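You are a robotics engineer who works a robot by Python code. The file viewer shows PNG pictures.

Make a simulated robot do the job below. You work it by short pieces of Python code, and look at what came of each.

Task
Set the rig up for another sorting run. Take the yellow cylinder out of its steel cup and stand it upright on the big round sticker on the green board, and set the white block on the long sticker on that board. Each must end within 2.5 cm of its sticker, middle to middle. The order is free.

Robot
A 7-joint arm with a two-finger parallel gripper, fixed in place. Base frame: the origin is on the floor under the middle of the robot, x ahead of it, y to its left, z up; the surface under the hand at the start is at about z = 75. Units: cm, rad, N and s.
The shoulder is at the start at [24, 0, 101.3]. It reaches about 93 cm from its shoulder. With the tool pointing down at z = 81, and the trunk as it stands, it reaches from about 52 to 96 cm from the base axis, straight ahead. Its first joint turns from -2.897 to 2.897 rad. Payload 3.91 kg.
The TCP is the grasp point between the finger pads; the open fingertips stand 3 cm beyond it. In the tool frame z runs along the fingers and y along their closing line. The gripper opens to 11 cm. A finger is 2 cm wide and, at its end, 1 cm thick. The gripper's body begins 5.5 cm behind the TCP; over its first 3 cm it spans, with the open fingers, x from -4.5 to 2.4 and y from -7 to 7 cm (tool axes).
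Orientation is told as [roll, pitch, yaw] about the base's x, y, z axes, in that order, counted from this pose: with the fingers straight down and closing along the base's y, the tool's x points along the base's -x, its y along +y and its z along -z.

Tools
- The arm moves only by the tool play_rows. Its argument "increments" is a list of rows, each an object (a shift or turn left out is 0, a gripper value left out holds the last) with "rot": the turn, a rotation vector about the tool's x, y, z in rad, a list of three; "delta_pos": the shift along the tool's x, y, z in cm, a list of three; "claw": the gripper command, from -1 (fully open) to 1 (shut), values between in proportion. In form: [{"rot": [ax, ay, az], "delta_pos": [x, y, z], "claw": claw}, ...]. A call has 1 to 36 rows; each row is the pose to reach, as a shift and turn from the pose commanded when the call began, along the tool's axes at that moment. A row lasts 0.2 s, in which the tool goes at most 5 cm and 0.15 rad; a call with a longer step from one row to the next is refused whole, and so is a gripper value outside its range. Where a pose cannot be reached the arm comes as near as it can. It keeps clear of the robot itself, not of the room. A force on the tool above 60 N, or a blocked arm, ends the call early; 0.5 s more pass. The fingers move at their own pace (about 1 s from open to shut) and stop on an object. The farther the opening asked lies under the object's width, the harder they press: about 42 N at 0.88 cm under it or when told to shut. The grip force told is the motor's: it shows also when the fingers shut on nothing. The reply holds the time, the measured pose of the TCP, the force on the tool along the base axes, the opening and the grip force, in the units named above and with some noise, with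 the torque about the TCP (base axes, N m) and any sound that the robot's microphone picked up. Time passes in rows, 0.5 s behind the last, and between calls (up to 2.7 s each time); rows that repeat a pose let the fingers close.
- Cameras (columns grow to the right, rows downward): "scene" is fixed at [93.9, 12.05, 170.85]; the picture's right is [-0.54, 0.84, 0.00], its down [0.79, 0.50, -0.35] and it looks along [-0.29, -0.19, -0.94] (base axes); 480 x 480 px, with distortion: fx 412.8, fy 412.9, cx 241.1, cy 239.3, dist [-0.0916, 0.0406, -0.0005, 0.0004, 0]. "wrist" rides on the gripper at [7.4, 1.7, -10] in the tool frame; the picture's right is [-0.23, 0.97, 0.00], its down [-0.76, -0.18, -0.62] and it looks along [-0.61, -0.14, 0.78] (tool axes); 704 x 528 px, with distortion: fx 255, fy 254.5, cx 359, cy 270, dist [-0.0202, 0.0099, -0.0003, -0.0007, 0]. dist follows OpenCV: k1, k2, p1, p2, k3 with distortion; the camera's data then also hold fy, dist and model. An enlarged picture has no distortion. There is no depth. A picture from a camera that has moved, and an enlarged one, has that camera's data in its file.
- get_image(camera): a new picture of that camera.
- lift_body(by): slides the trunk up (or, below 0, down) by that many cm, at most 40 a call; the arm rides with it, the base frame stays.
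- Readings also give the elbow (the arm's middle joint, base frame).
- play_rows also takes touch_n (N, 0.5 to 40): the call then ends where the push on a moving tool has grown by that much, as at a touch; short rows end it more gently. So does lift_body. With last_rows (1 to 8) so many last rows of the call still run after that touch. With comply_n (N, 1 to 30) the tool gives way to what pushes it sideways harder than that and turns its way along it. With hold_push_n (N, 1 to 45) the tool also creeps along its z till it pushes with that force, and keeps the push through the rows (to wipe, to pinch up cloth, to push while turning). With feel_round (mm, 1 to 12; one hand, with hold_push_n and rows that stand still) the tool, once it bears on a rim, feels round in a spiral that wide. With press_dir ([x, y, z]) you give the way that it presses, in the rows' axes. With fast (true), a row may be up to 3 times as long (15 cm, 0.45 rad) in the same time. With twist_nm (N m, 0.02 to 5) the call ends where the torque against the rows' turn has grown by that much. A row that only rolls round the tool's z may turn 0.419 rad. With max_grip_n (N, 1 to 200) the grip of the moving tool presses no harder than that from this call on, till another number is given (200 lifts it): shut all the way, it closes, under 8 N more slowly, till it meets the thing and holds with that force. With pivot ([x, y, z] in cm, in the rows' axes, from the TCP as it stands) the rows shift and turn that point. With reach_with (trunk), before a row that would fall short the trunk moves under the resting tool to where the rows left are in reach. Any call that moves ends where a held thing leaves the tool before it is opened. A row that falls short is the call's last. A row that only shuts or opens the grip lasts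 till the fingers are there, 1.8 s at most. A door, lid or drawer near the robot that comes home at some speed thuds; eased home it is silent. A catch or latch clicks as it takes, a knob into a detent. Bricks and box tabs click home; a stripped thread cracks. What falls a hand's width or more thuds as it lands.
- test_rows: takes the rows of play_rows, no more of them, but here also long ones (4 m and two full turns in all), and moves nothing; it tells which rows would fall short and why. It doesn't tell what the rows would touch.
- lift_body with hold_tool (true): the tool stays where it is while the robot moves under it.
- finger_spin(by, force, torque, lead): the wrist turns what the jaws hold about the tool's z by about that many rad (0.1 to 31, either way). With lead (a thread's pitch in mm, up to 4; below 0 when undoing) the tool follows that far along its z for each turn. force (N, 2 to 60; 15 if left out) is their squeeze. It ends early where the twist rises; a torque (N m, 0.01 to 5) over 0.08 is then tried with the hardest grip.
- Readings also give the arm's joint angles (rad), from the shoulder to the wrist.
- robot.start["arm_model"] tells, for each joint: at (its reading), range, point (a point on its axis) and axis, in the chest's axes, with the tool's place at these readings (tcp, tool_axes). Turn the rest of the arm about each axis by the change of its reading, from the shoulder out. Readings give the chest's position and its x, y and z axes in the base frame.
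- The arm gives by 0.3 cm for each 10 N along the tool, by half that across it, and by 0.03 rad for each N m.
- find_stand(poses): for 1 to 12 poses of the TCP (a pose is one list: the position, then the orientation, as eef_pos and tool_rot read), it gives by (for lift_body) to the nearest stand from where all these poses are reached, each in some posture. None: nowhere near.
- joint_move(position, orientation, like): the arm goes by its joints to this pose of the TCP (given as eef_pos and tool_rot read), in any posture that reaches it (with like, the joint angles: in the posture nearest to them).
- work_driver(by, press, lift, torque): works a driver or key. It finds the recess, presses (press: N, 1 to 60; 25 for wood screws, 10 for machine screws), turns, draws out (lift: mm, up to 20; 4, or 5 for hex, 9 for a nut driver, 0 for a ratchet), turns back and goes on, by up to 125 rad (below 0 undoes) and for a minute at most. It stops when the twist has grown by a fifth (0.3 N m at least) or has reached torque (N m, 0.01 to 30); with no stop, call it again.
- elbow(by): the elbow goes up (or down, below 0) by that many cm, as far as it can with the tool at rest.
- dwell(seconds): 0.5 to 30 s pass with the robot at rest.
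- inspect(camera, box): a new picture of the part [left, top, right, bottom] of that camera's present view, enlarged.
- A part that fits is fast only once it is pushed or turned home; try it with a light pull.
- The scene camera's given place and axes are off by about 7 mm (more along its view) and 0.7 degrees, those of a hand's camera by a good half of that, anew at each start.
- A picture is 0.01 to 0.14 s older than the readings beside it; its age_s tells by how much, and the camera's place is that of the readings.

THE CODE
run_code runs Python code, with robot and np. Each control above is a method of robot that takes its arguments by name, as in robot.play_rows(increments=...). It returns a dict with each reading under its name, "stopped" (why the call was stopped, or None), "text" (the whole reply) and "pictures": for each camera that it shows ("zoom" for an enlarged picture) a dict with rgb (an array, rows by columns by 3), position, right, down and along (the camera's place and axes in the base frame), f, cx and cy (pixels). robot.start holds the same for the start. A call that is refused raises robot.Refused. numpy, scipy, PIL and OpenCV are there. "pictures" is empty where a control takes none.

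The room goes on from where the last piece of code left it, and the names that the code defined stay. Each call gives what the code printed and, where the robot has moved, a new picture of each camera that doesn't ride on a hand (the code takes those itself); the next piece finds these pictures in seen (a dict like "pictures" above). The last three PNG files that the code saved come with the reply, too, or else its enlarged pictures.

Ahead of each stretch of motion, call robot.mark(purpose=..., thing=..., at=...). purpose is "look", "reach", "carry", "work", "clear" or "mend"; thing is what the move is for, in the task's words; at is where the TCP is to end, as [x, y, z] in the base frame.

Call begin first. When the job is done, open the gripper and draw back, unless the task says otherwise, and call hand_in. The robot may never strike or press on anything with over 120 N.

Request:
begin()

```text
The code runs in /workdir/runs/start0.
t: 0.0
eef_pos: [56.53, -35.37, 108.83]
tool_rot: [-0.001, -0.001, 0.0]
contact_force: [0.3, -0.7, -0.7]
wrist_torque: [-0.01, 0.01, 0.0]
width: 10.99
grasp_force: 0.1
joint angles: [-0.014, 1.892, 1.134, 1.58, 1.216, 1.979, 1.431]
elbow: [57.74, -2.71, 114.2]
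trunk travel left (down, up): [-52.8, 15.5]
chest position: [14.05, -0.01, 101.27]
chest axes: [[1.0, 0.0, 0.0], [0.0, 1.0, 0.0], [0.0, 0.0, 1.0]]
at 0 s; pictures: scene
```

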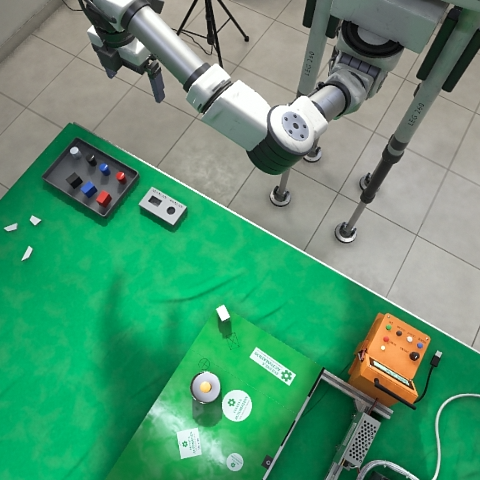

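```python
from PIL import Image
print({k:v for k,v in robot.start.items() if k not in('pictures',)})
sc=robot.start['pictures']['scene']
print({k:v for k,v in sc.items() if k!='rgb'})
r=robot.inspect(camera='scene',box=[150,290,330,470]); z1=r['pictures']['zoom']; print(r['text'])
print({k:v for k,v in z1.items() if k!='rgb'}, z1['rgb'].shape)
Image.fromarray(z1['rgb']).save('z1.png')
r=robot.get_image(camera='wrist'); w=r['pictures']['wrist']; Image.fromarray(w['rgb']).save('w.png')
print({k:v for k,v in w.items() if k!='rgb'})
```

```text
{'stopped': None, 'text': 't: 0.0\neef_pos: [56.53, -35.37, 108.83]\ntool_rot: [-0.001, -0.001, 0.0]\ncontact_force: [0.3, -0.7, -0.7]\nwrist_torque: [-0.01, 0.01, 0.0]\nwidth: 10.99\ngrasp_force: 0.1\njoint angles: [-0.014, 1.892, 1.134, 1.58, 1.216, 1.979, 1.431]\nelbow: [57.74, -2.71, 114.2]\ntrunk travel left (down, up): [-52.8, 15.5]\nchest position: [14.05, -0.01, 101.27]\nchest axes: [[1.0, 0.0, 0.0], [0.0, 1.0, 0.0], [0.0, 0.0, 1.0]]', 't': 0.0, 'eef_pos': [56.53, -35.37, 108.83], 'tool_rot': [-0.001, -0.001, 0.0], 'contact_force': [0.3, -0.7, -0.7], 'wrist_torque': [-0.01, 0.01, 0.0], 'width': 10.99, 'grasp_force': 0.1, 'joint angles': [-0.014, 1.892, 1.134, 1.58, 1.216, 1.979, 1.431], 'elbow': [57.74, -2.71, 114.2], 'trunk travel left (down, up)': [-52.8, 15.5], 'chest position': [14.05, -0.01, 101.27], 'chest axes': [[1.0, 0.0, 0.0], [0.0, 1.0, 0.0], [0.0, 0.0, 1.0]], 'arm_model': {'at': [-0.01449, 1.89106, 1.13499, 1.57987, 1.21597, 1.97955, 1.43065], 'range': [[-2.86234, 2.86234], [-1.15192, 2.16421], [-2.56563, 2.56563], [0.03491, 2.56563], [-2.86234, 2.86234], [-2.00713, 2.00713], [-3.00197, 3.00197]], 'point': [[10.0, 0.0, 10.0], [10.0, 0.0, 0.0], [20.25, 0.15, 3.4], [43.74, -2.71, 12.75], [45.61, -13.15, 18.46], [42.47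, -35.39, 28.2], [42.46, -35.4, 21.2]], 'axis': [[0.0, 0.0, -1.0], [0.0145, -0.9999, 0.0], [0.949, 0.0138, 0.3149], [0.2916, -0.418, -0.8604], [-0.1284, -0.9084, 0.3979], [0.9902, -0.14, -0.0002], [-0.0002, -0.0005, -1.0]], 'slides': [False, False, False, False, False, False, False], 'tcp': [42.46, -35.4, 7.7], 'tool_axes': [[-1.0, 0.0004, 0.0002], [0.0004, 1.0, -0.0005], [-0.0002, -0.0005, -1.0]]}}
{'position': array([ 93.9 ,  12.05, 170.85]), 'right': array([-0.5381,  0.8429,  0.    ]), 'down': array([ 0.7907,  0.5049, -0.3462]), 'along': array([-0.2918, -0.1863, -0.9382]), 'f': 412.8, 'cx': 241.1, 'cy': 239.3, 'fy': 412.9, 'dist': array([-0.0916,  0.0406, -0.0005,  0.0004,  0.    ]), 'model': 'radial', 'age_s': 0.026}
2.57 times; it has an f, cx and cy of its own
{'position': array([ 93.9 ,  12.05, 170.85]), 'right': array([-0.5381,  0.8429,  0.    ]), 'down': array([ 0.7907,  0.5049, -0.3462]), 'along': array([-0.2918, -0.1863, -0.9382]), 'f': 1059.2, 'cx': 243.1, 'cy': -130.4, 'age_s': 0.026} (480, 480, 3)
{'position': array([ 49.01, -33.72, 118.95]), 'right': array([2.280e-01, 9.737e-01, 7.000e-04]), 'down': array([ 0.7623, -0.1789,  0.622 ]), 'along': array([ 0.6058, -0.1413, -0.783 ]), 'f': 255.0, 'cx': 359.0, 'cy': 270.0, 'fy': 254.5, 'dist': array([-0.0202,  0.0099, -0.0003, -0.0007,  0.    ]), 'model': 'radial', 'age_s': 0.025}
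at 0 s; pictures: z1.png, w.png
```

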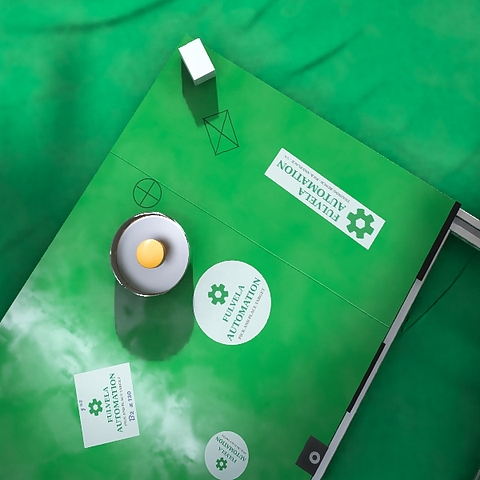

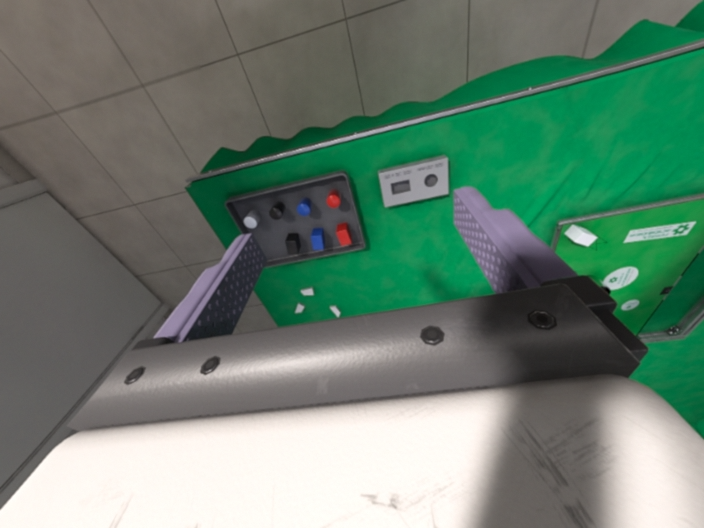

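```python
import cv2
def ray(p,u,v):
    if 'dist' in p and p.get('dist') is not None:
        K=np.array([[p['f'],0,p['cx']],[0,p.get('fy',p['f']),p['cy']],[0,0,1]])
        x,y=cv2.undistortPoints(np.array([[[u,v]]],float),K,np.array(p['dist'],float))[0,0]
    else:
        x=(u-p['cx'])/p['f'];y=(v-p['cy'])/p['f']
    d=x*np.array(p['right'])+y*np.array(p['down'])+np.array(p['along'])
    return np.array(p['position'],float),d/np.linalg.norm(d)
def onz(p,u,v,z):
    o,d=ray(p,u,v);return o+d*(z-o[2])/d[2]
def tri(obs):
    A=np.zeros((3,3));b=np.zeros(3);L=[]
    for p,u,v in obs:
        o,d=ray(p,u,v);M=np.eye(3)-np.outer(d,d);A+=M;b+=M@o;L.append((o,M))
    X=np.linalg.solve(A,b);return X,[round(float(np.linalg.norm(M@(X-o))),2) for o,M in L]
def zoom(cam,box,name):
    z=robot.inspect(camera=cam,box=box)['pictures']['zoom'];Image.fromarray(z['rgb']).save(name);return z
np.set_printoptions(precision=2,suppress=True)
zb=zoom('scene',[195,290,255,350],'zb.png')
zc=zoom('scene',[178,360,258,440],'zc.png')
zw=zoom('wrist',[540,190,704,330],'zw.png')
for n,(u,v) in dict(block=(197,60),cyl=(150,253),big=(232,302),long=(324,198),small=(226,455)).items():
    print(n,[onz(z1,u,v,z) for z in (75,77,80,83)])
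```

```text
block [array([81.8 , -0.62, 75.  ]), array([82.06, -0.35, 77.  ]), array([82.44,  0.04, 80.  ]), array([82.81,  0.44, 83.  ])]
cyl [array([97.66,  5.05, 75.  ]), array([97.58,  5.2 , 77.  ]), array([97.46,  5.42, 80.  ]), array([97.35,  5.64, 83.  ])]
big [array([97.15, 13.03, 75.  ]), array([97.08, 13.  , 77.  ]), array([96.98, 12.97, 80.  ]), array([96.88, 12.94, 83.  ])]
long [array([85.86, 15.22, 75.  ]), array([86.02, 15.16, 77.  ]), array([86.28, 15.06, 80.  ]), array([86.53, 14.96, 83.  ])]
small [array([106.96,  18.77,  75.  ]), array([106.69,  18.63,  77.  ]), array([106.28,  18.42,  80.  ]), array([105.87,  18.21,  83.  ])]
at 0 s; pictures: zb.png, zc.png, zw.png
```

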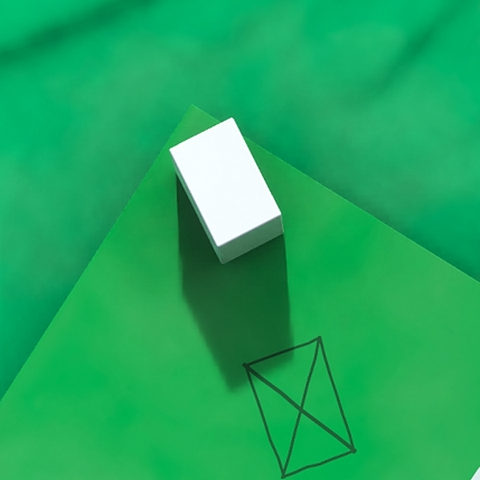

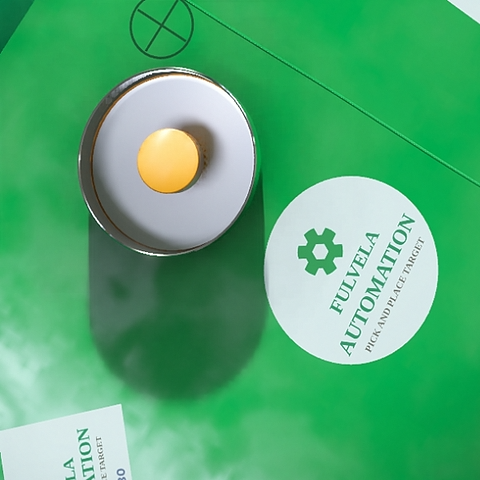

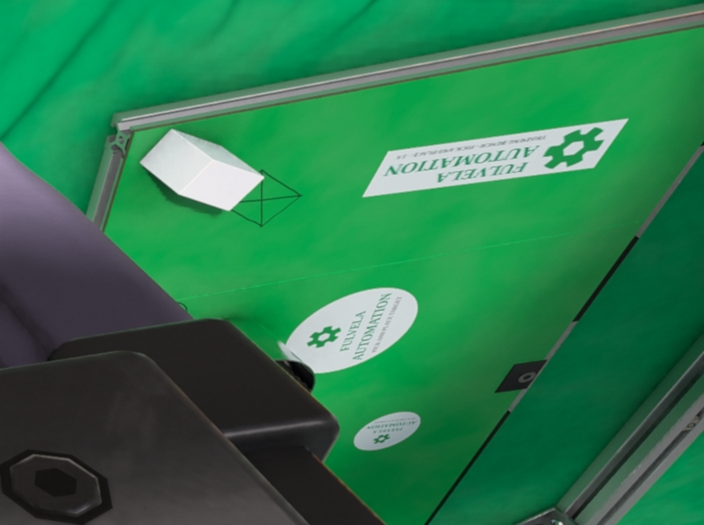

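```python
for n,o in dict(X=[(zb,301,410),(zw,262,199)],l1=[(z1,282,148),(zw,388,151)],l2=[(z1,265,174),(zw,362,197)],l3=[(z1,368,249),(zw,594,170)],l4=[(z1,385,221),(zw,628,119)],
 g=[(zc,320,251),(zw,323,336)],sg=[(z1,221,463),(zw,381,438)],
 b1=[(zb,170,149),(zw,175,190)],b2=[(zb,233,118),(zw,214,160)],b3=[(zb,281,215),(zw,264,177)],b4=[(zb,218,247),(zw,229,211)]).items():
    print(n,*tri(o))
zw2=zoom('wrist',[560,215,610,255],'zw2.png')
zs=zoom('scene',[240,300,480,480],'zs.png')
zc2=zoom('scene',[186,366,228,408],'zc2.png')
```

```text
X [85.87  5.25 77.09] [0.49, 0.49]
l1 [84.07 10.32 77.2 ] [0.51, 0.51]
l2 [86.75 10.19 77.22] [0.43, 0.43]
l3 [87.26 20.55 77.6 ] [0.4, 0.4]
l4 [84.51 20.69 77.46] [0.48, 0.48]
g [96.94 11.97 77.19] [0.35, 0.35]
sg [107.13  18.76  77.35] [0.26, 0.26]
b1 [82.05 -1.53 79.71] [0.5, 0.5]
b2 [80.4  -0.48 80.03] [0.51, 0.51]
b3 [81.95  2.13 80.04] [0.5, 0.5]
b4 [83.67  1.13 80.06] [0.47, 0.47]
at 0 s; pictures: zw2.png, zs.png, zc2.png
```

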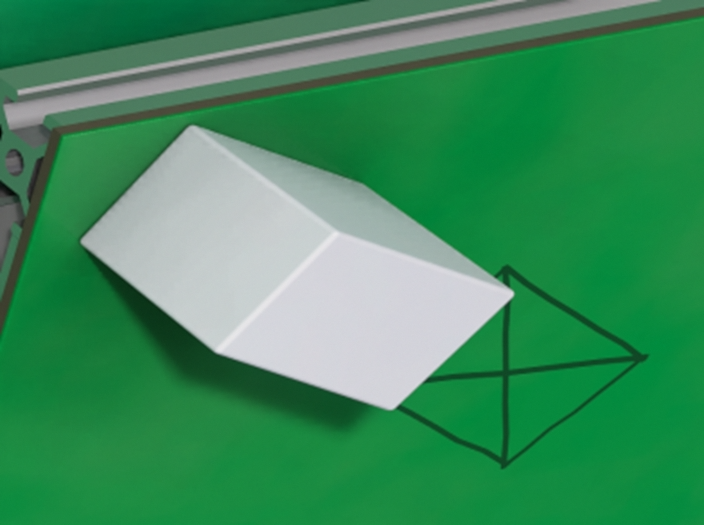

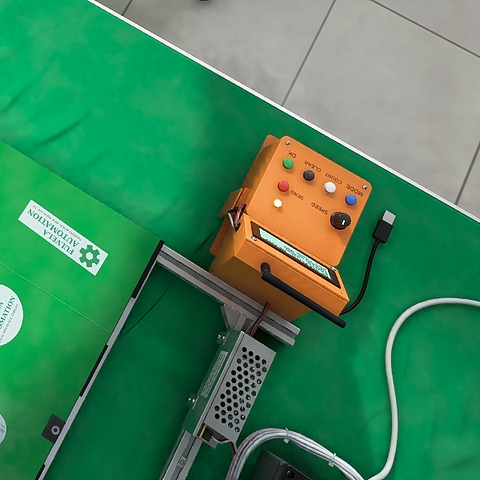

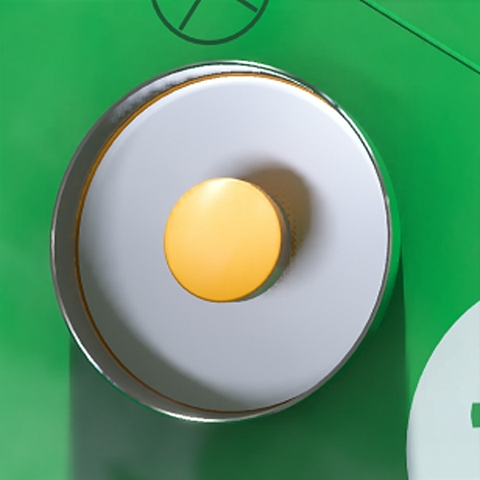

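```python
from scipy.spatial.transform import Rotation as Ro, Slerp
R0=np.diag([-1.,1,-1])
def Rof(rpy): return Ro.from_euler('xyz',rpy).as_matrix()@R0
def state():
    r=robot.get_image(camera='wrist');return r
def claw_of(w): return float(np.clip(1-2*w/11.0,-1,1))
def mkrows(P,RPY,W=None,cur=None):
    if cur is None:
        rs=[state() for _ in range(1)]
        cur=(np.mean([r['eef_pos'] for r in rs],0),np.mean([r['tool_rot'] for r in rs],0))
    p0=np.array(cur[0]);Rc=Rof(cur[1]);rows=[]
    for i,(p,q) in enumerate(zip(P,RPY)):
        row=dict(delta_pos=[float(x) for x in Rc.T@(np.array(p)-p0)],rot=[float(x) for x in Ro.from_matrix(Rc.T@Rof(q)).as_rotvec()])
        if W is not None and W[i] is not None: row['claw']=claw_of(W[i])
        rows.append(row)
    return rows
def bez(C,n,ease=True):
    C=np.array(C,float)
    from math import comb
    t=np.linspace(0,1,400);k=len(C)-1
    B=sum(comb(k,i)*(t**i*(1-t)**(k-i))[:,None]*C[i] for i in range(k+1))
    s=np.r_[0,np.cumsum(np.linalg.norm(np.diff(B,axis=0),axis=1))];s/=s[-1]
    u=np.arange(1,n+1)/n
    if ease: u=0.3*u+0.7*(0.5-0.5*np.cos(np.pi*u))
    return np.stack([np.interp(u,s,B[:,j]) for j in range(3)],1),u
def proj(p,X):
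    d=np.array(X,float)-p['position'];z=d@p['along'];x=d@p['right']/z;y=d@p['down']/z
    if p.get('dist') is not None:
        k=p['dist'];r2=x*x+y*y;f=1+k[0]*r2+k[1]*r2*r2
        x,y=x*f+2*k[2]*x*y+k[3]*(r2+2*x*x),y*f+k[2]*(r2+2*y*y)+2*k[3]*x*y
    return np.array([p['cx']+p['f']*x,p['cy']+p.get('fy',p['f'])*y]).T
Rs=Rof(robot.start['tool_rot']);ps=np.array(robot.start['eef_pos'])
camT=dict(pos=Rs.T@(w['position']-ps),right=Rs.T@w['right'],down=Rs.T@w['down'],along=Rs.T@w['along'])
def camat(p,q):
    R=Rof(q);c=dict(w);c.update(position=np.array(p)+R@camT['pos'],right=R@camT['right'],down=R@camT['down'],along=R@camT['along']);return c
P,u=bez([ps,[72,-12,106],[82,0.3,101],[82,0.3,88]],16)
Q=[[0,0,-0.54*x] for x in u]
for p,q in zip(P,Q): print(p,proj(camat(p,q),[97.5,5.4,80]),proj(camat(p,q),[82,0.3,80]))
rows=mkrows(P,Q,[11-5*x for x in u],cur=(ps,robot.start['tool_rot']))
print(robot.test_rows(increments=rows)['text'])
for pitch in (0,-0.1,-0.15,-0.2):
    print(pitch,robot.find_stand(poses=[[97.5,5.4,82,0,pitch,0],[97.2,13,82,0,pitch,0],[97.5,5.4,90,0,pitch,0]])['text'])
```

```text
[ 57.27 -34.26 108.69] [586.03 293.29] [580.76 237.21]
[ 58.39 -32.57 108.47] [584.93 288.25] [577.08 230.57]
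[ 59.88 -30.35 108.16] [582.87 281.66] [571.33 221.9 ]
[ 61.7  -27.66 107.74] [579.41 273.8 ] [562.9  211.59]
[ 63.82 -24.57 107.2 ] [574.07 265.09] [551.17 200.22]
[ 66.16 -21.19 106.5 ] [566.49 256.12] [535.68 188.58]
[ 68.66 -17.63 105.61] [556.48 247.62] [516.23 177.65]
[ 71.25 -14.01 104.49] [544.24 240.43] [493.12 168.46]
[ 73.81 -10.48 103.08] [530.44 235.42] [467.21 162.02]
[ 76.23  -7.2  101.31] [516.33 233.42] [439.96 159.14]
[78.37 -4.36 99.14] [503.88 235.12] [413.51 160.3 ]
[80.07 -2.15 96.59] [495.65 240.79] [390.61 165.49]
[81.18 -0.72 93.87] [493.88 249.8 ] [373.97 173.89]
[81.76 -0.   91.35] [498.47 260.31] [364.55 183.74]
[81.96  0.25 89.34] [506.53 270.08] [360.84 192.98]
[82.   0.3 88. ] [514.25 277.34] [360.18 199.9 ]
every row is in reach
0 by: None
-0.1 by: None
-0.15 by: None
-0.2 by: None
at 0 s; pictures: scene
```

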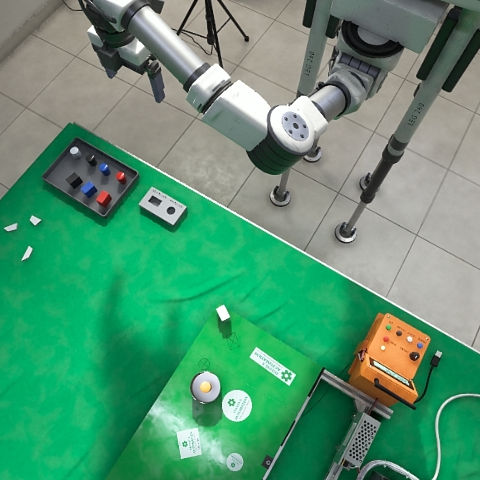

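```python
for pitch in (0.2,0,-0.1,-0.15,-0.2,-0.25,-0.3,-0.35,-0.4,-0.5):
    print(pitch,[robot.find_stand(poses=[p+[0,pitch,0]])['text'] for p in ([97.5,5.4,82],[97.2,13,82],[97.5,5.4,87],[97.5,5.4,90],[97.2,13,88],[94,5,82])])
```

```text
0.2 ['by: None', 'by: None', 'by: None', 'by: None', 'by: None', 'by: None']
0 ['by: None', 'by: None', 'by: None', 'by: None', 'by: None', 'by: None']
-0.1 ['by: None', 'by: None', 'by: None', 'by: None', 'by: None', 'by: 0.0']
-0.15 ['by: None', 'by: None', 'by: None', 'by: None', 'by: None', 'by: 0.0']
-0.2 ['by: None', 'by: None', 'by: None', 'by: None', 'by: None', 'by: 0.0']
-0.25 ['by: 0.0', 'by: None', 'by: None', 'by: 10.0', 'by: None', 'by: 0.0']
-0.3 ['by: 0.0', 'by: 0.0', 'by: 0.0', 'by: 0.0', 'by: 0.0', 'by: 0.0']
-0.35 ['by: 0.0', 'by: 0.0', 'by: 0.0', 'by: 0.0', 'by: 0.0', 'by: 0.0']
-0.4 ['by: 0.0', 'by: 0.0', 'by: 0.0', 'by: 0.0', 'by: 0.0', 'by: 0.0']
-0.5 ['by: 0.0', 'by: 0.0', 'by: 0.0', 'by: 0.0', 'by: 0.0', 'by: 0.0']
at 0 s; pictures: scene
```

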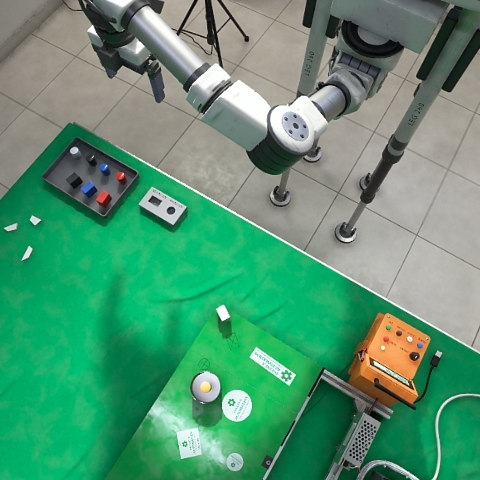

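```python
robot.mark(purpose='reach',thing='white block',at=[82,0.3,81.1])
rows=mkrows(P,Q,[11-5.5*x for x in u],cur=(ps,robot.start['tool_rot']))
r=robot.play_rows(increments=rows);print(r['text'])
r=robot.get_image(camera='wrist');wA=r['pictures']['wrist'];Image.fromarray(wA['rgb']).save('wA.png')
zAb=zoom('wrist',[300,150,420,240],'zAb.png')
zAc=zoom('wrist',[450,220,590,325],'zAc.png')
```

```text
t: 3.7
eef_pos: [82.03, 0.24, 88.2]
tool_rot: [-0.003, 0.003, -0.537]
contact_force: [-0.6, 0.5, 0.6]
wrist_torque: [-0.03, 0.0, 0.0]
width: 5.6
grasp_force: 0.1
joint angles: [-0.733, 1.644, 1.461, 1.452, 1.506, 1.689, 2.953]
elbow: [53.07, 21.41, 104.32]
joints allow a turn about the tool's z of: [0.0, -5.934]
trunk travel left (down, up): [-52.8, 15.5]
chest position: [13.92, 0.11, 101.16]
chest axes: [[1.0, 0.0, 0.0001], [0.0, 1.0, 0.0], [-0.0001, 0.0, 1.0]]
at 4 s; pictures: scene, wA.png, zAb.png, zAc.png
```

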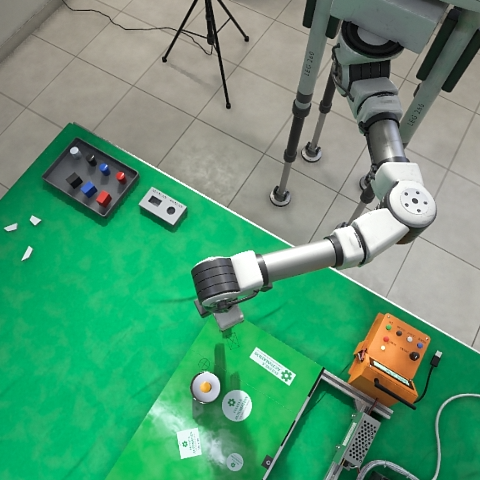

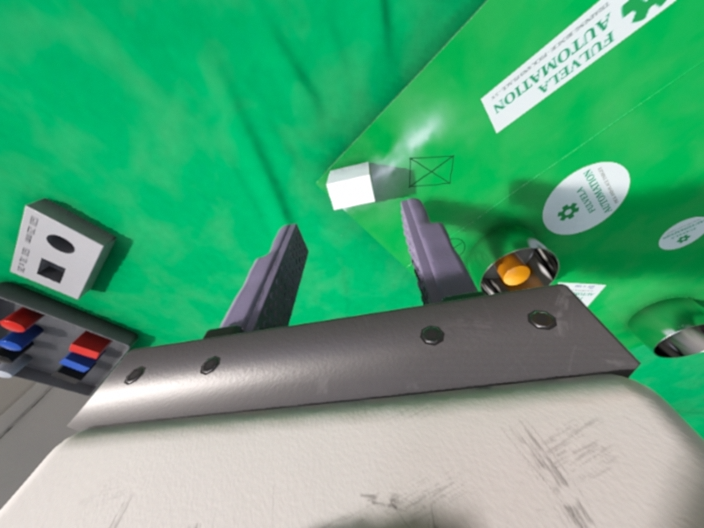

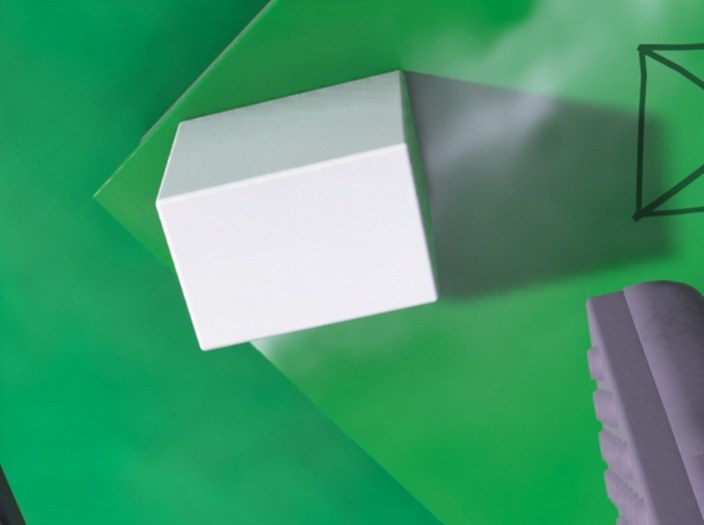

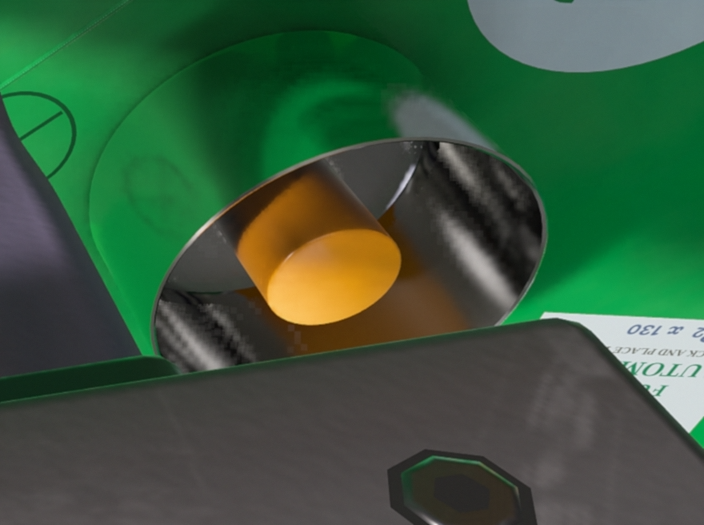

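```python
pts=dict(b1=[(zb,170,149),(zw2,217,351),(zAb,202,350)],b2=[(zb,233,118),(zw2,336,233),(zAb,157,202)],b3=[(zb,281,215),(zw2,514,294),(zAb,405,144)],b4=[(zb,218,247),(zw2,393,409),(zAb,438,301)],
 b2l=[(zw2,192,125),(zAb,179,122)],b3l=[(zw2,364,183),(zAb,401,70)],corner=[(zb,192,103),(zw2,62,133),(zAb,94,196)],
 x1=[(zb,320,338),(zw2,507,268),(zAb,642,47)],x2=[(zb,245,365),(zAb,638,216)])
for n,o in pts.items(): print(n,*tri(o),'| wrist only',*(tri([a for a in o if a[0] is not zb]) if n!='x2' else ''))
print('cyl',*tri([(zc2,223,239),(zAc,334,277)]))
zA1=zoom('wrist',[470,0,690,165],'zA1.png')
zA2=zoom('wrist',[520,150,704,288],'zA2.png')
zA3=zoom('wrist',[560,270,704,378],'zA3.png')
```

```text
b1 [81.84 -1.66 80.09] [0.64, 0.44, 0.41] | wrist only [81.31 -1.62 80.54] [0.03, 0.03]
b2 [80.14 -0.63 80.1 ] [0.67, 0.41, 0.42] | wrist only [79.64 -0.6  80.53] [0.02, 0.02]
b3 [81.73  2.02 80.06] [0.64, 0.43, 0.38] | wrist only [81.22  2.04 80.53] [0.01, 0.01]
b4 [83.45  1.02 80.06] [0.59, 0.45, 0.34] | wrist only [82.92  1.03 80.54] [0.04, 0.04]
b2l [79.62 -0.58 77.59] [0.02, 0.02] | wrist only [79.62 -0.58 77.59] [0.02, 0.02]
b3l [81.21  2.07 77.57] [0.03, 0.03] | wrist only [81.21  2.07 77.57] [0.03, 0.03]
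corner [79.95 -2.29 77.03] [0.7, 0.44, 0.41] | wrist only [79.46 -2.23 77.46] [0.05, 0.05]
x1 [83.73  4.57 77.06] [0.6, 0.42, 0.32] | wrist only [83.23  4.57 77.54] [0.02, 0.02]
x2 [85.9   2.82 75.45] [0.08, 0.08] | wrist only
cyl [97.47  5.55 80.31] [0.07, 0.07]
at 4 s; pictures: zA1.png, zA2.png, zA3.png
```

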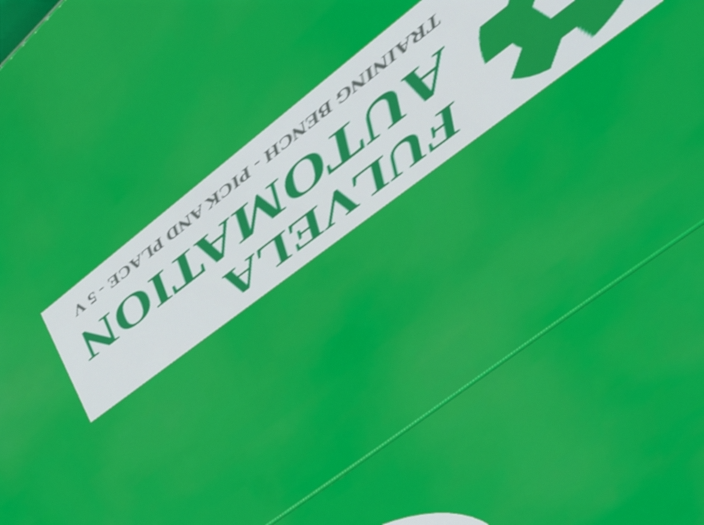

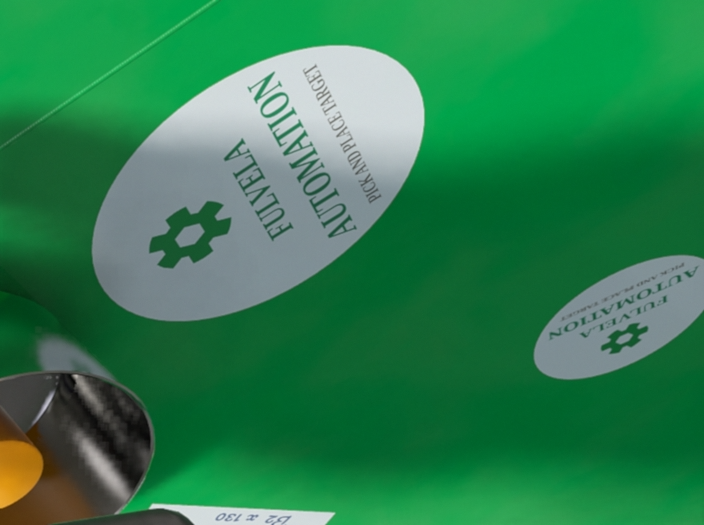

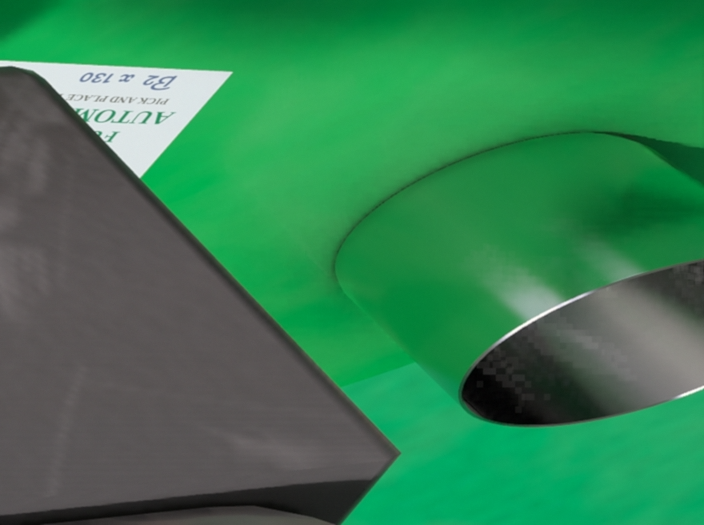

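```python
from scipy.optimize import least_squares
pts.update(l1=[(z1,282,148),(zw,388,151),(zA1,41,313)],l2=[(z1,265,174),(zw,362,197),(zA1,91,422)],l3=[(z1,368,249),(zw,594,170)],l4=[(z1,385,221),(zw,628,119)],
 g=[(zc,320,251),(zw,323,336),(zA2,190,235)],sg=[(z1,221,463),(zw,381,438),(zA2,624,339)],sq=[(z1,140,436),(zA3,233,72)],sq2=[(z1,129,363),(zA2,151,503)])
def isscene(p): return p['position'][2]>160
def corr(p,x):
    c=dict(p);k=x[:6] if isscene(p) else x[6:12]
    B=np.stack([p['right'],p['down'],p['along']],1)
    B2=B@Ro.from_rotvec(k[3:]).as_matrix()
    c.update(position=np.array(p['position'])+B@k[:3],right=B2[:,0],down=B2[:,1],along=B2[:,2]);return c
flat=['b2l','b3l','corner','x1','x2','l1','l2','l3','l4','g','sg','sq','sq2']
def ba(pts,flat):
    names=list(pts)
    x0=np.r_[np.zeros(12),77.5,np.concatenate([tri(pts[n])[0] for n in names])]
    sig=np.r_[[.5,.5,.9],[.008]*3,[.25]*3,[.005]*3]
    def f(x):
        res=list(x[:12]/sig)
        for i,n in enumerate(names):
            X=x[13+3*i:16+3*i]
            for p,u_,v_ in pts[n]:
                c=corr(p,x);o,d=ray(c,u_,v_);e=(X-o)-d*((X-o)@d);res+=list(e/0.06)
            if n in flat: res.append((X[2]-x[12])/0.03)
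        return np.array(res)
    s=least_squares(f,x0);C=np.linalg.inv(s.jac.T@s.jac)
    print('scene',s.x[:3],s.x[3:6]*57.3,'wrist',s.x[6:9],s.x[9:12]*57.3,'board',s.x[12],np.sqrt(C[12,12]),'rms',np.sqrt(np.mean(s.fun**2)))
    out={}
    for i,n in enumerate(names): out[n]=s.x[13+3*i:16+3*i];print(n,out[n],np.sqrt(np.diag(C)[13+3*i:16+3*i]))
    return s.x,out
pts['cyl']=[(zc2,223,239),(zAc,334,277)]
X,out=ba(pts,flat)
zf=zoom('wrist',[250,170,470,335],'zf.png')
r=state();R=Rof(r['tool_rot']);p=np.array(r['eef_pos']);print(r['text'])
im=zf['rgb'].copy()
for sx in(-1,1):
  for sy in(-1,1):
    for zz in (3,0):
      for t in (0,1):
        uv=proj(zf,p+R@np.array([sx,sy*(r['width']/2+t),zz]));cv2.circle(im,tuple(int(round(a)) for a in uv),2,(255,0,0),-1)
Image.fromarray(im).resize((1408,1050)).save('zf.png')
```

```text
scene [ 0.17 -0.44 -1.16] [0.34 0.28 0.61] wrist [-0.01  0.17  0.29] [-0.38  0.01 -0.2 ] board 77.71493251745774 0.26698945070967217 rms 0.36487249491142004
b1 [81.59 -1.87 80.66] [0.2  0.2  0.27]
b2 [79.92 -0.86 80.64] [0.2  0.2  0.27]
b3 [81.49  1.76 80.64] [0.2  0.21 0.27]
b4 [83.18  0.76 80.66] [0.2  0.2  0.27]
b2l [79.91 -0.86 77.72] [0.2  0.21 0.27]
b3l [81.48  1.78 77.72] [0.2  0.21 0.27]
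corner [79.73 -2.52 77.7 ] [0.2  0.21 0.27]
x1 [83.47  4.25 77.71] [0.2  0.21 0.27]
x2 [85.25  2.85 77.71] [0.2  0.21 0.27]
l1 [83.7   9.99 77.71] [0.21 0.22 0.27]
l2 [86.39  9.84 77.71] [0.2  0.22 0.27]
l3 [87.05 20.38 77.73] [0.22 0.25 0.27]
l4 [84.28 20.5  77.71] [0.22 0.26 0.27]
g [96.57 11.6  77.71] [0.2  0.21 0.27]
sg [106.88  18.43  77.73] [0.21 0.22 0.27]
sq [108.69  11.91  77.72] [0.2  0.2  0.27]
sq2 [104.77   8.23  77.71] [0.2  0.19 0.27]
cyl [96.82  5.34 81.05] [0.19 0.19 0.28]
Traceback (most recent call last):
  File "code8", line 31, in <module>
    r=state();R=Rof(r['tool_rot']);p=np.array(r['eef_pos']);print(r['text'])
                    ~^^^^^^^^^^^^
KeyError: 'tool_rot'
at 4 s; pictures: zf.png
```

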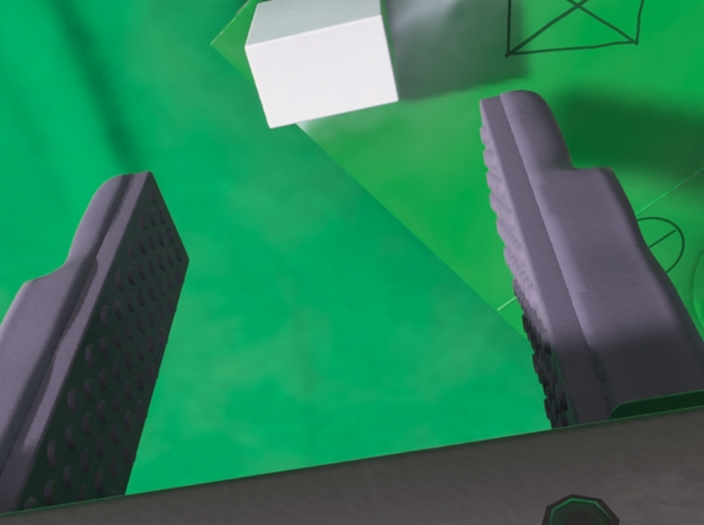

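```python
last=dict(eef_pos=[82.03,0.24,88.2],tool_rot=[-0.003,0.003,-0.537],width=5.6)
def state(): return last
def toolpose(pic):
    B=np.stack([pic['right'],pic['down'],pic['along']],1);Bt=np.stack([camT['right'],camT['down'],camT['along']],1)
    R=B@np.linalg.inv(Bt);return np.array(pic['position'])-R@camT['pos'],R
p,R=toolpose(zf);print(p,Ro.from_matrix(R@R0).as_euler('xyz').round(4).tolist(),camT)
im=cv2.resize(zf['rgb'],None,fx=2,fy=2)
im=(255*(im/255.)**0.6).astype(np.uint8)
for cam,col in((zf,(255,0,0)),(corr(zf,X),(255,255,0))):
 for sx in(-1,1):
  for sy in(-1,1):
    for zz in (3,1,0):
      for t in (0,1):
        uv=2*proj(cam,p+R@np.array([sx,sy*(5.6/2+t),zz]));cv2.circle(im,tuple(int(round(a)) for a in uv),3,col,-1)
Image.fromarray(im).save('zf.png')
```

```text
[82.25  0.26 88.18] [-0.0064, -0.0026, -0.5365] {'pos': array([  7.51,   1.64, -10.13]), 'right': array([-0.23,  0.97, -0.  ]), 'down': array([-0.76, -0.18, -0.62]), 'along': array([-0.61, -0.14,  0.78])}
at 4 s; pictures: zf.png
```

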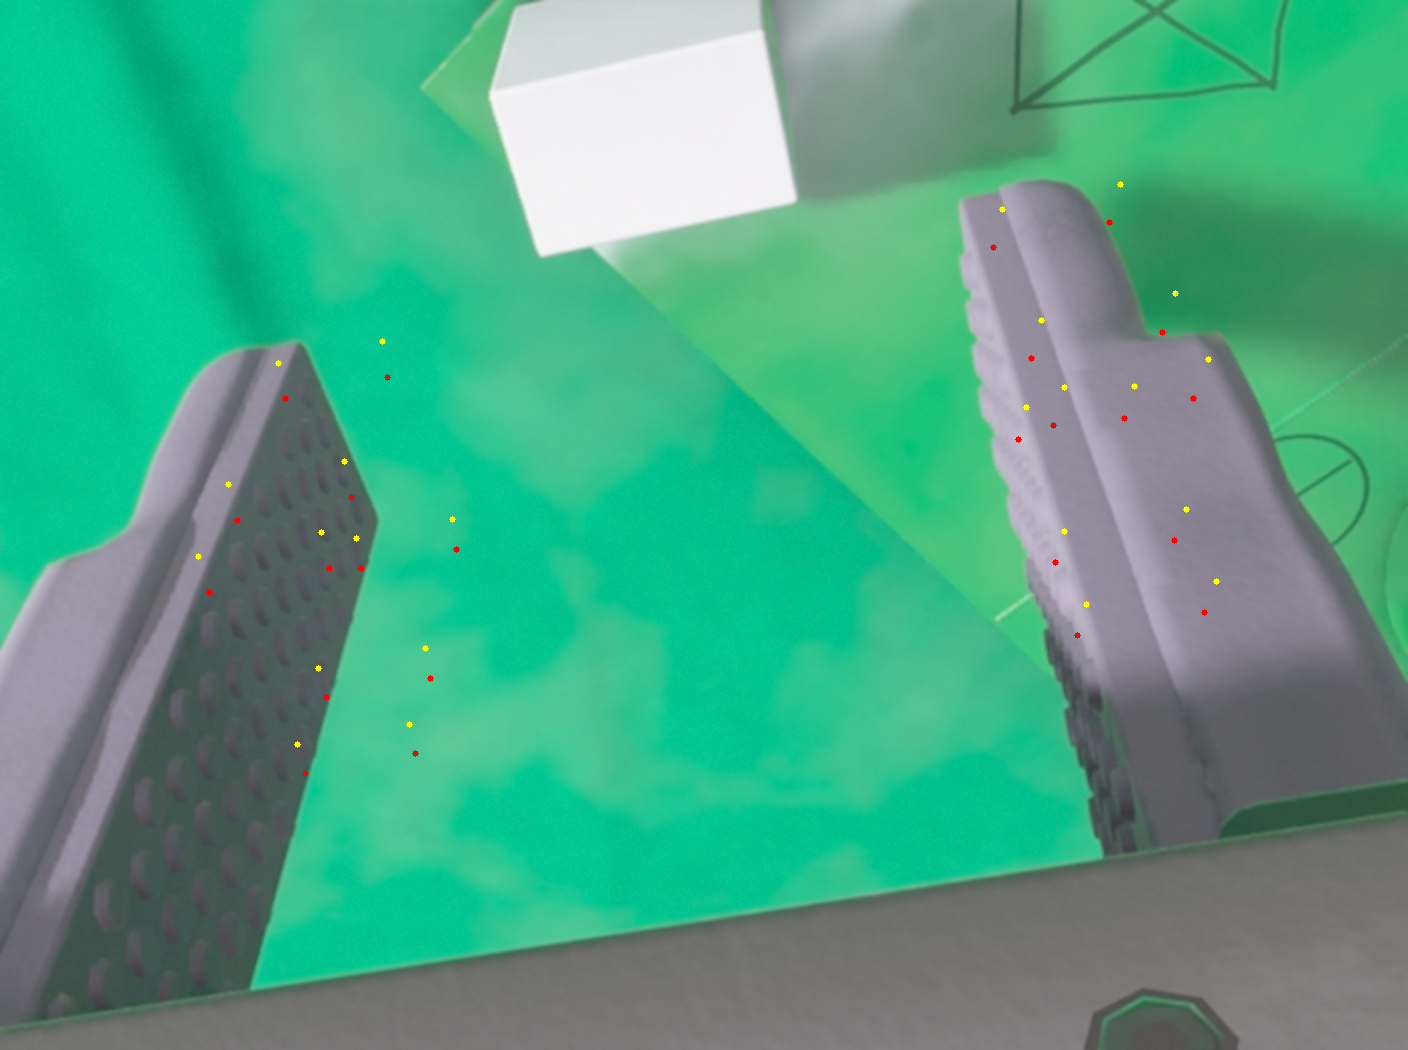

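```python
Rs=np.array(robot.start['arm_model']['tool_axes']).T
camT=dict(pos=Rs.T@(w['position']-np.array([56.46,-35.4,109.0])),right=Rs.T@w['right'],down=Rs.T@w['down'],along=Rs.T@w['along'])
print(camT)
p,R=toolpose(zf);print(p,Ro.from_matrix(R@R0).as_euler('xyz').round(4).tolist())
for i in range(3):
    print(robot.get_image(camera='wrist')['pictures']['wrist']['position'])
fing=[(zf,150.5,171,(1,-2.77,3)),(zf,189,260,(-1,-2.77,3)),(zf,480,101,(1,2.77,3))]
def ba(pts,flat,fing,verbose=True):
    names=list(pts)
    x0=np.r_[np.zeros(12),77.5,np.concatenate([tri(pts[n])[0] for n in names])]
    sig=np.r_[[.5,.5,.9],[.008]*3,[.25]*3,[.005]*3]
    def f(x):
        res=list(x[:12]/sig)
        for i,n in enumerate(names):
            X=x[13+3*i:16+3*i]
            for p,u_,v_ in pts[n]:
                c=corr(p,x);o,d=ray(c,u_,v_);e=(X-o)-d*((X-o)@d);res+=list(e/0.04)
            if n in flat: res.append((X[2]-x[12])/0.03)
        for p,u_,v_,T in fing:
            pp,RR=toolpose(p);X=pp+RR@np.array(T);o,d=ray(corr(p,x),u_,v_);e=(X-o)-d*((X-o)@d);res+=list(e/0.07)
        return np.array(res)
    s=least_squares(f,x0);C=np.linalg.inv(s.jac.T@s.jac)
    print('scene',s.x[:3],s.x[3:6]*57.3,'wrist',s.x[6:9],s.x[9:12]*57.3,'board',s.x[12],np.sqrt(C[12,12]),'rms',np.sqrt(np.mean(s.fun**2)),'fing',s.fun[-3*len(fing):]*.07)
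    out={}
    for i,n in enumerate(names):
        out[n]=s.x[13+3*i:16+3*i]
        if verbose: print(n,out[n],np.sqrt(np.diag(C)[13+3*i:16+3*i]))
    return s.x,out
X,out=ba(pts,flat,fing)
def circ(Pn):
    Pn=np.array(Pn)[:,:2];A=np.c_[2*Pn,np.ones(len(Pn))];s=np.linalg.lstsq(A,(Pn**2).sum(1),rcond=None)[0];r=np.sqrt(s[2]+s[0]**2+s[1]**2)
    return s[:2],round(r,2),round(float(np.std(np.linalg.norm(Pn-s[:2],axis=1))),3)
rimS=[(51,250),(220,61),(391,235),(215,422),(95,115),(335,105),(100,375)]
rimW=[(151,335),(200,236),(300,166),(420,138),(510,160),(548,230),(520,305)]
for z in (81,81.5,82,82.5): print(z,circ([onz(corr(zc2,X),*a,z) for a in rimS]),circ([onz(corr(zAc,X),*a,z) for a in rimW]))
print('base',circ([onz(corr(zAc,X),*a,X[12]) for a in [(90,195),(110,135),(160,82),(230,45),(310,30),(390,45)]]))
print('cyl',circ([onz(corr(zc2,X),*a,out['cyl'][2]) for a in [(164,242),(224,177),(283,238),(222,302)]]))
```

```text
{'pos': array([ 7.45,  1.67, -9.95]), 'right': array([-0.23,  0.97, -0.  ]), 'down': array([-0.76, -0.18, -0.62]), 'along': array([-0.61, -0.14,  0.78])}
[82.17  0.27 88.35] [-0.0059, -0.0014, -0.5369]
[76.64  5.58 98.28]
[76.64  5.58 98.28]
[76.64  5.58 98.28]
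scene [ 0.19 -0.17 -0.6 ] [0.08 0.22 0.91] wrist [0.53 0.1  0.78] [-0.49 -0.24 -0.05] board 77.33983247981571 0.1380378819070606 rms 0.5405495418631986 fing [ 0.03  0.06 -0.03  0.1   0.04  0.01 -0.07 -0.06 -0.02]
b1 [82.1  -1.71 80.29] [0.06 0.07 0.14]
b2 [80.44 -0.69 80.27] [0.06 0.08 0.14]
b3 [82.01  1.91 80.27] [0.06 0.08 0.14]
b4 [83.69  0.91 80.3 ] [0.06 0.08 0.14]
b2l [80.43 -0.7  77.35] [0.06 0.08 0.14]
b3l [82.01  1.93 77.34] [0.06 0.08 0.14]
corner [80.25 -2.35 77.32] [0.06 0.08 0.14]
x1 [84.01  4.38 77.34] [0.06 0.08 0.14]
x2 [85.77  2.98 77.34] [0.06 0.08 0.14]
l1 [84.26 10.1  77.32] [0.06 0.08 0.14]
l2 [86.94  9.95 77.33] [0.06 0.08 0.14]
l3 [87.64 20.44 77.37] [0.07 0.1  0.14]
l4 [84.88 20.58 77.33] [0.07 0.1  0.14]
g [97.11 11.65 77.33] [0.07 0.08 0.14]
sg [107.42  18.41  77.36] [0.08 0.09 0.14]
sq [109.2   11.9   77.35] [0.09 0.08 0.14]
sq2 [105.27   8.24  77.34] [0.08 0.08 0.14]
cyl [97.3   5.41 80.69] [0.07 0.08 0.15]
81 (array([97.32,  5.34]), np.float64(3.2), 0.035) (array([97.39,  5.42]), np.float64(3.21), 0.025)
81.5 (array([97.3 ,  5.38]), np.float64(3.18), 0.034) (array([96.79,  5.42]), np.float64(3.11), 0.024)
82 (array([97.28,  5.42]), np.float64(3.17), 0.034) (array([96.19,  5.43]), np.float64(3.02), 0.024)
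82.5 (array([97.26,  5.46]), np.float64(3.15), 0.034) (array([95.6 ,  5.43]), np.float64(2.92), 0.023)
base (array([97.37,  5.41]), np.float64(3.16), 0.025)
cyl (array([97.3,  5.4]), np.float64(1.11), 0.007)
at 4 s; pictures: none, as the robot has not moved
```

```python
cmd=(np.array([82.1,0.27,88.28]),[-0.004,0.0,-0.537])
def go(P,Q,W=None,test=True,**kw):
    global cmd,last
    rows=mkrows(P,Q,W,cur=cmd)
    if test:
        t=robot.test_rows(increments=rows)['text']
        if 'every row is in reach' not in t: print('NOT MOVED:',t);return None
    r=robot.play_rows(increments=rows,**kw);print(r['text']);last=r
    cmd=(np.array(P[-1],float),list(Q[-1])) if r['stopped'] is None else (np.array(r['eef_pos']),list(r['tool_rot']))
    return r
def wpic(name):
    pic=robot.get_image(camera='wrist')['pictures']['wrist'];Image.fromarray(pic['rgb']).save(name)
    p,R=toolpose(pic);print('tool from camera',p,Ro.from_matrix(R@R0).as_euler('xyz').round(4).tolist());return pic
P,u=bez([cmd[0],[81.95,0.07,85],[81.95,0.07,81.3]],7)
r=go(P,[[0,0,-0.537]]*7)
wB0=wpic('wB0.png'); zB0=zoom('wrist',[250,170,470,335],'zB0.png')
if r and r['stopped'] is None and np.linalg.norm(r['contact_force'])<4:
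    r=robot.play_rows(increments=[dict(claw=1)],max_grip_n=20);print(r['text']);last=r
    wB=wpic('wB.png'); zB=zoom('wrist',[250,170,470,335],'zB.png')
```

```text
t: 5.5
eef_pos: [81.57, 0.11, 81.22]
tool_rot: [0.004, -0.003, -0.538]
contact_force: [-0.7, -0.1, 0.8]
wrist_torque: [-0.01, 0.01, 0.02]
width: 5.6
grasp_force: 0.0
joint angles: [-0.75, 1.559, 1.545, 1.497, 1.588, 1.593, 2.932]
elbow: [52.65, 22.02, 100.79]
joints allow a turn about the tool's z of: [0.0, -5.934]
trunk travel left (down, up): [-52.8, 15.5]
chest position: [13.92, 0.11, 101.16]
chest axes: [[1.0, 0.0, 0.0], [0.0, 1.0, 0.0], [0.0, 0.0, 1.0]]
tool from camera [81.74  0.2  81.28] [0.0014, -0.004, -0.5372]
t: 7.8
eef_pos: [81.56, 0.1, 81.21]
tool_rot: [0.004, -0.003, -0.538]
contact_force: [1.0, 0.4, -0.4]
mean force: [0.0, -0.04, 0.21]
wrist_torque: [-0.01, -0.02, -0.01]
width: 3.02
grasp_force: 20.3
joint angles: [-0.75, 1.559, 1.546, 1.499, 1.588, 1.593, 2.932]
elbow: [52.65, 22.02, 100.79]
joints allow a turn about the tool's z of: [0.0, -5.934]
trunk travel left (down, up): [-52.8, 15.5]
chest position: [13.92, 0.11, 101.16]
chest axes: [[1.0, 0.0, 0.0], [0.0, 1.0, 0.0], [0.0, 0.0, 1.0]]
tool from camera [81.74  0.2  81.27] [0.0015, -0.0041, -0.5374]
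at 8 s; pictures: scene, zB0.png, wB.png, zB.png
```

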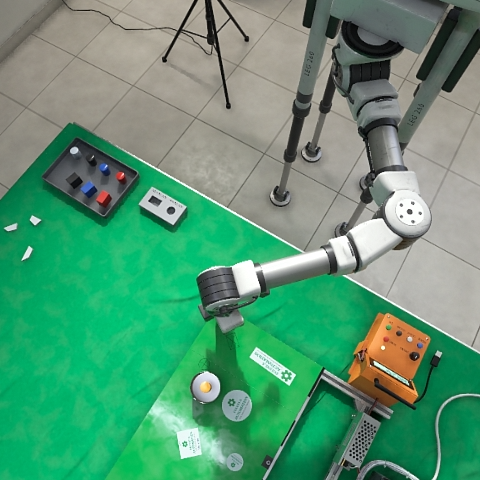

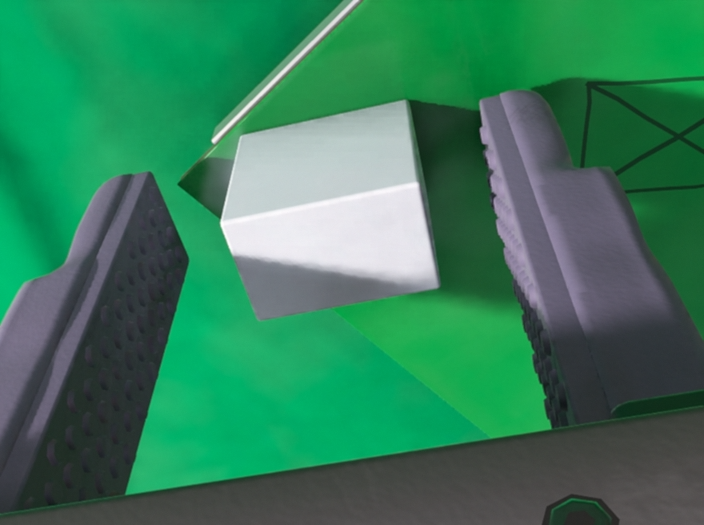

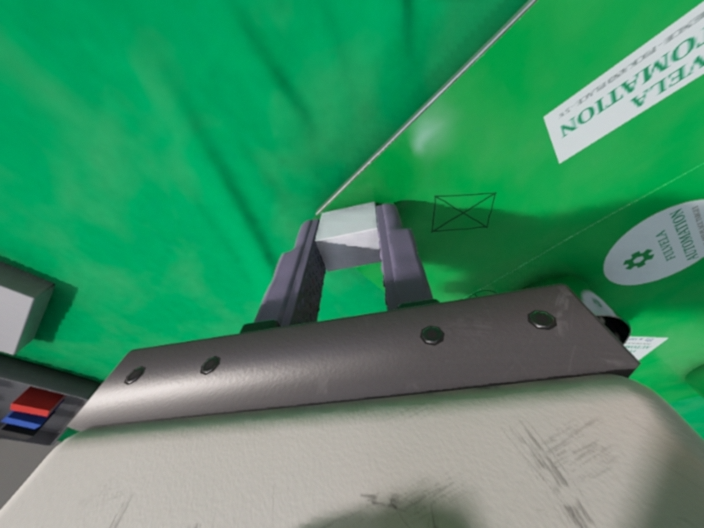

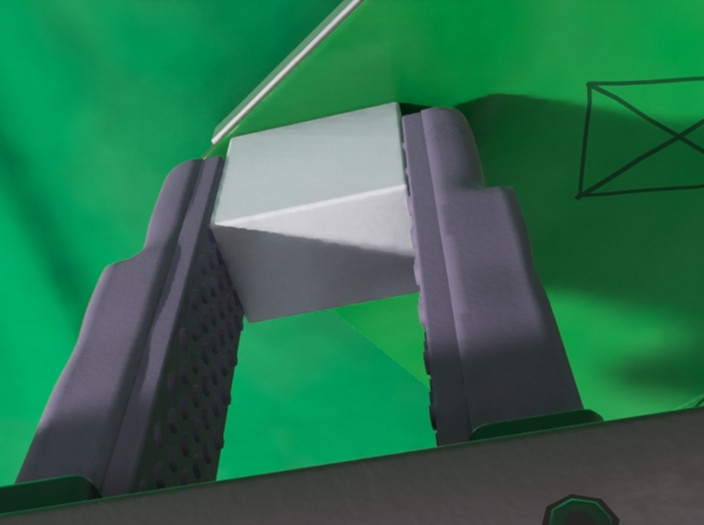

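```python
cmd=(np.array([81.78,0.07,81.19]),[0.003,0.0,-0.539])
tgt=[85.7,15.25,81.15]
robot.mark(purpose='carry',thing='white block',at=tgt)
P,u=bez([cmd[0],[81.78,0.07,87],[85.7,15.25,87],[85.7,15.25,85],tgt],16)
s=np.clip((u-0.08)/0.8,0,1)
r=go(P,[[0.003*(1-x),0,-0.539+(0.539-0.06)*x] for x in s])
wC=wpic('wC.png'); zC=zoom('wrist',[230,140,490,335],'zC.png')
```

```text
t: 11.3
eef_pos: [85.67, 15.41, 81.1]
tool_rot: [0.002, 0.002, -0.061]
contact_force: [-0.1, -0.7, -0.4]
wrist_torque: [-0.04, 0.04, -0.01]
width: 2.98
grasp_force: 20.2
joint angles: [-0.836, 1.569, 1.555, 1.183, 1.58, 1.588, 2.855]
elbow: [50.91, 24.05, 101.33]
joints allow a turn about the tool's z of: [0.0, -5.76]
trunk travel left (down, up): [-52.8, 15.5]
chest position: [13.92, 0.11, 101.16]
chest axes: [[1.0, 0.0, 0.0001], [0.0, 1.0, 0.0], [-0.0001, 0.0, 1.0]]
tool from camera [85.83 15.59 81.17] [0.0006, 0.0014, -0.062]
at 11 s; pictures: scene, wC.png, zC.png
```

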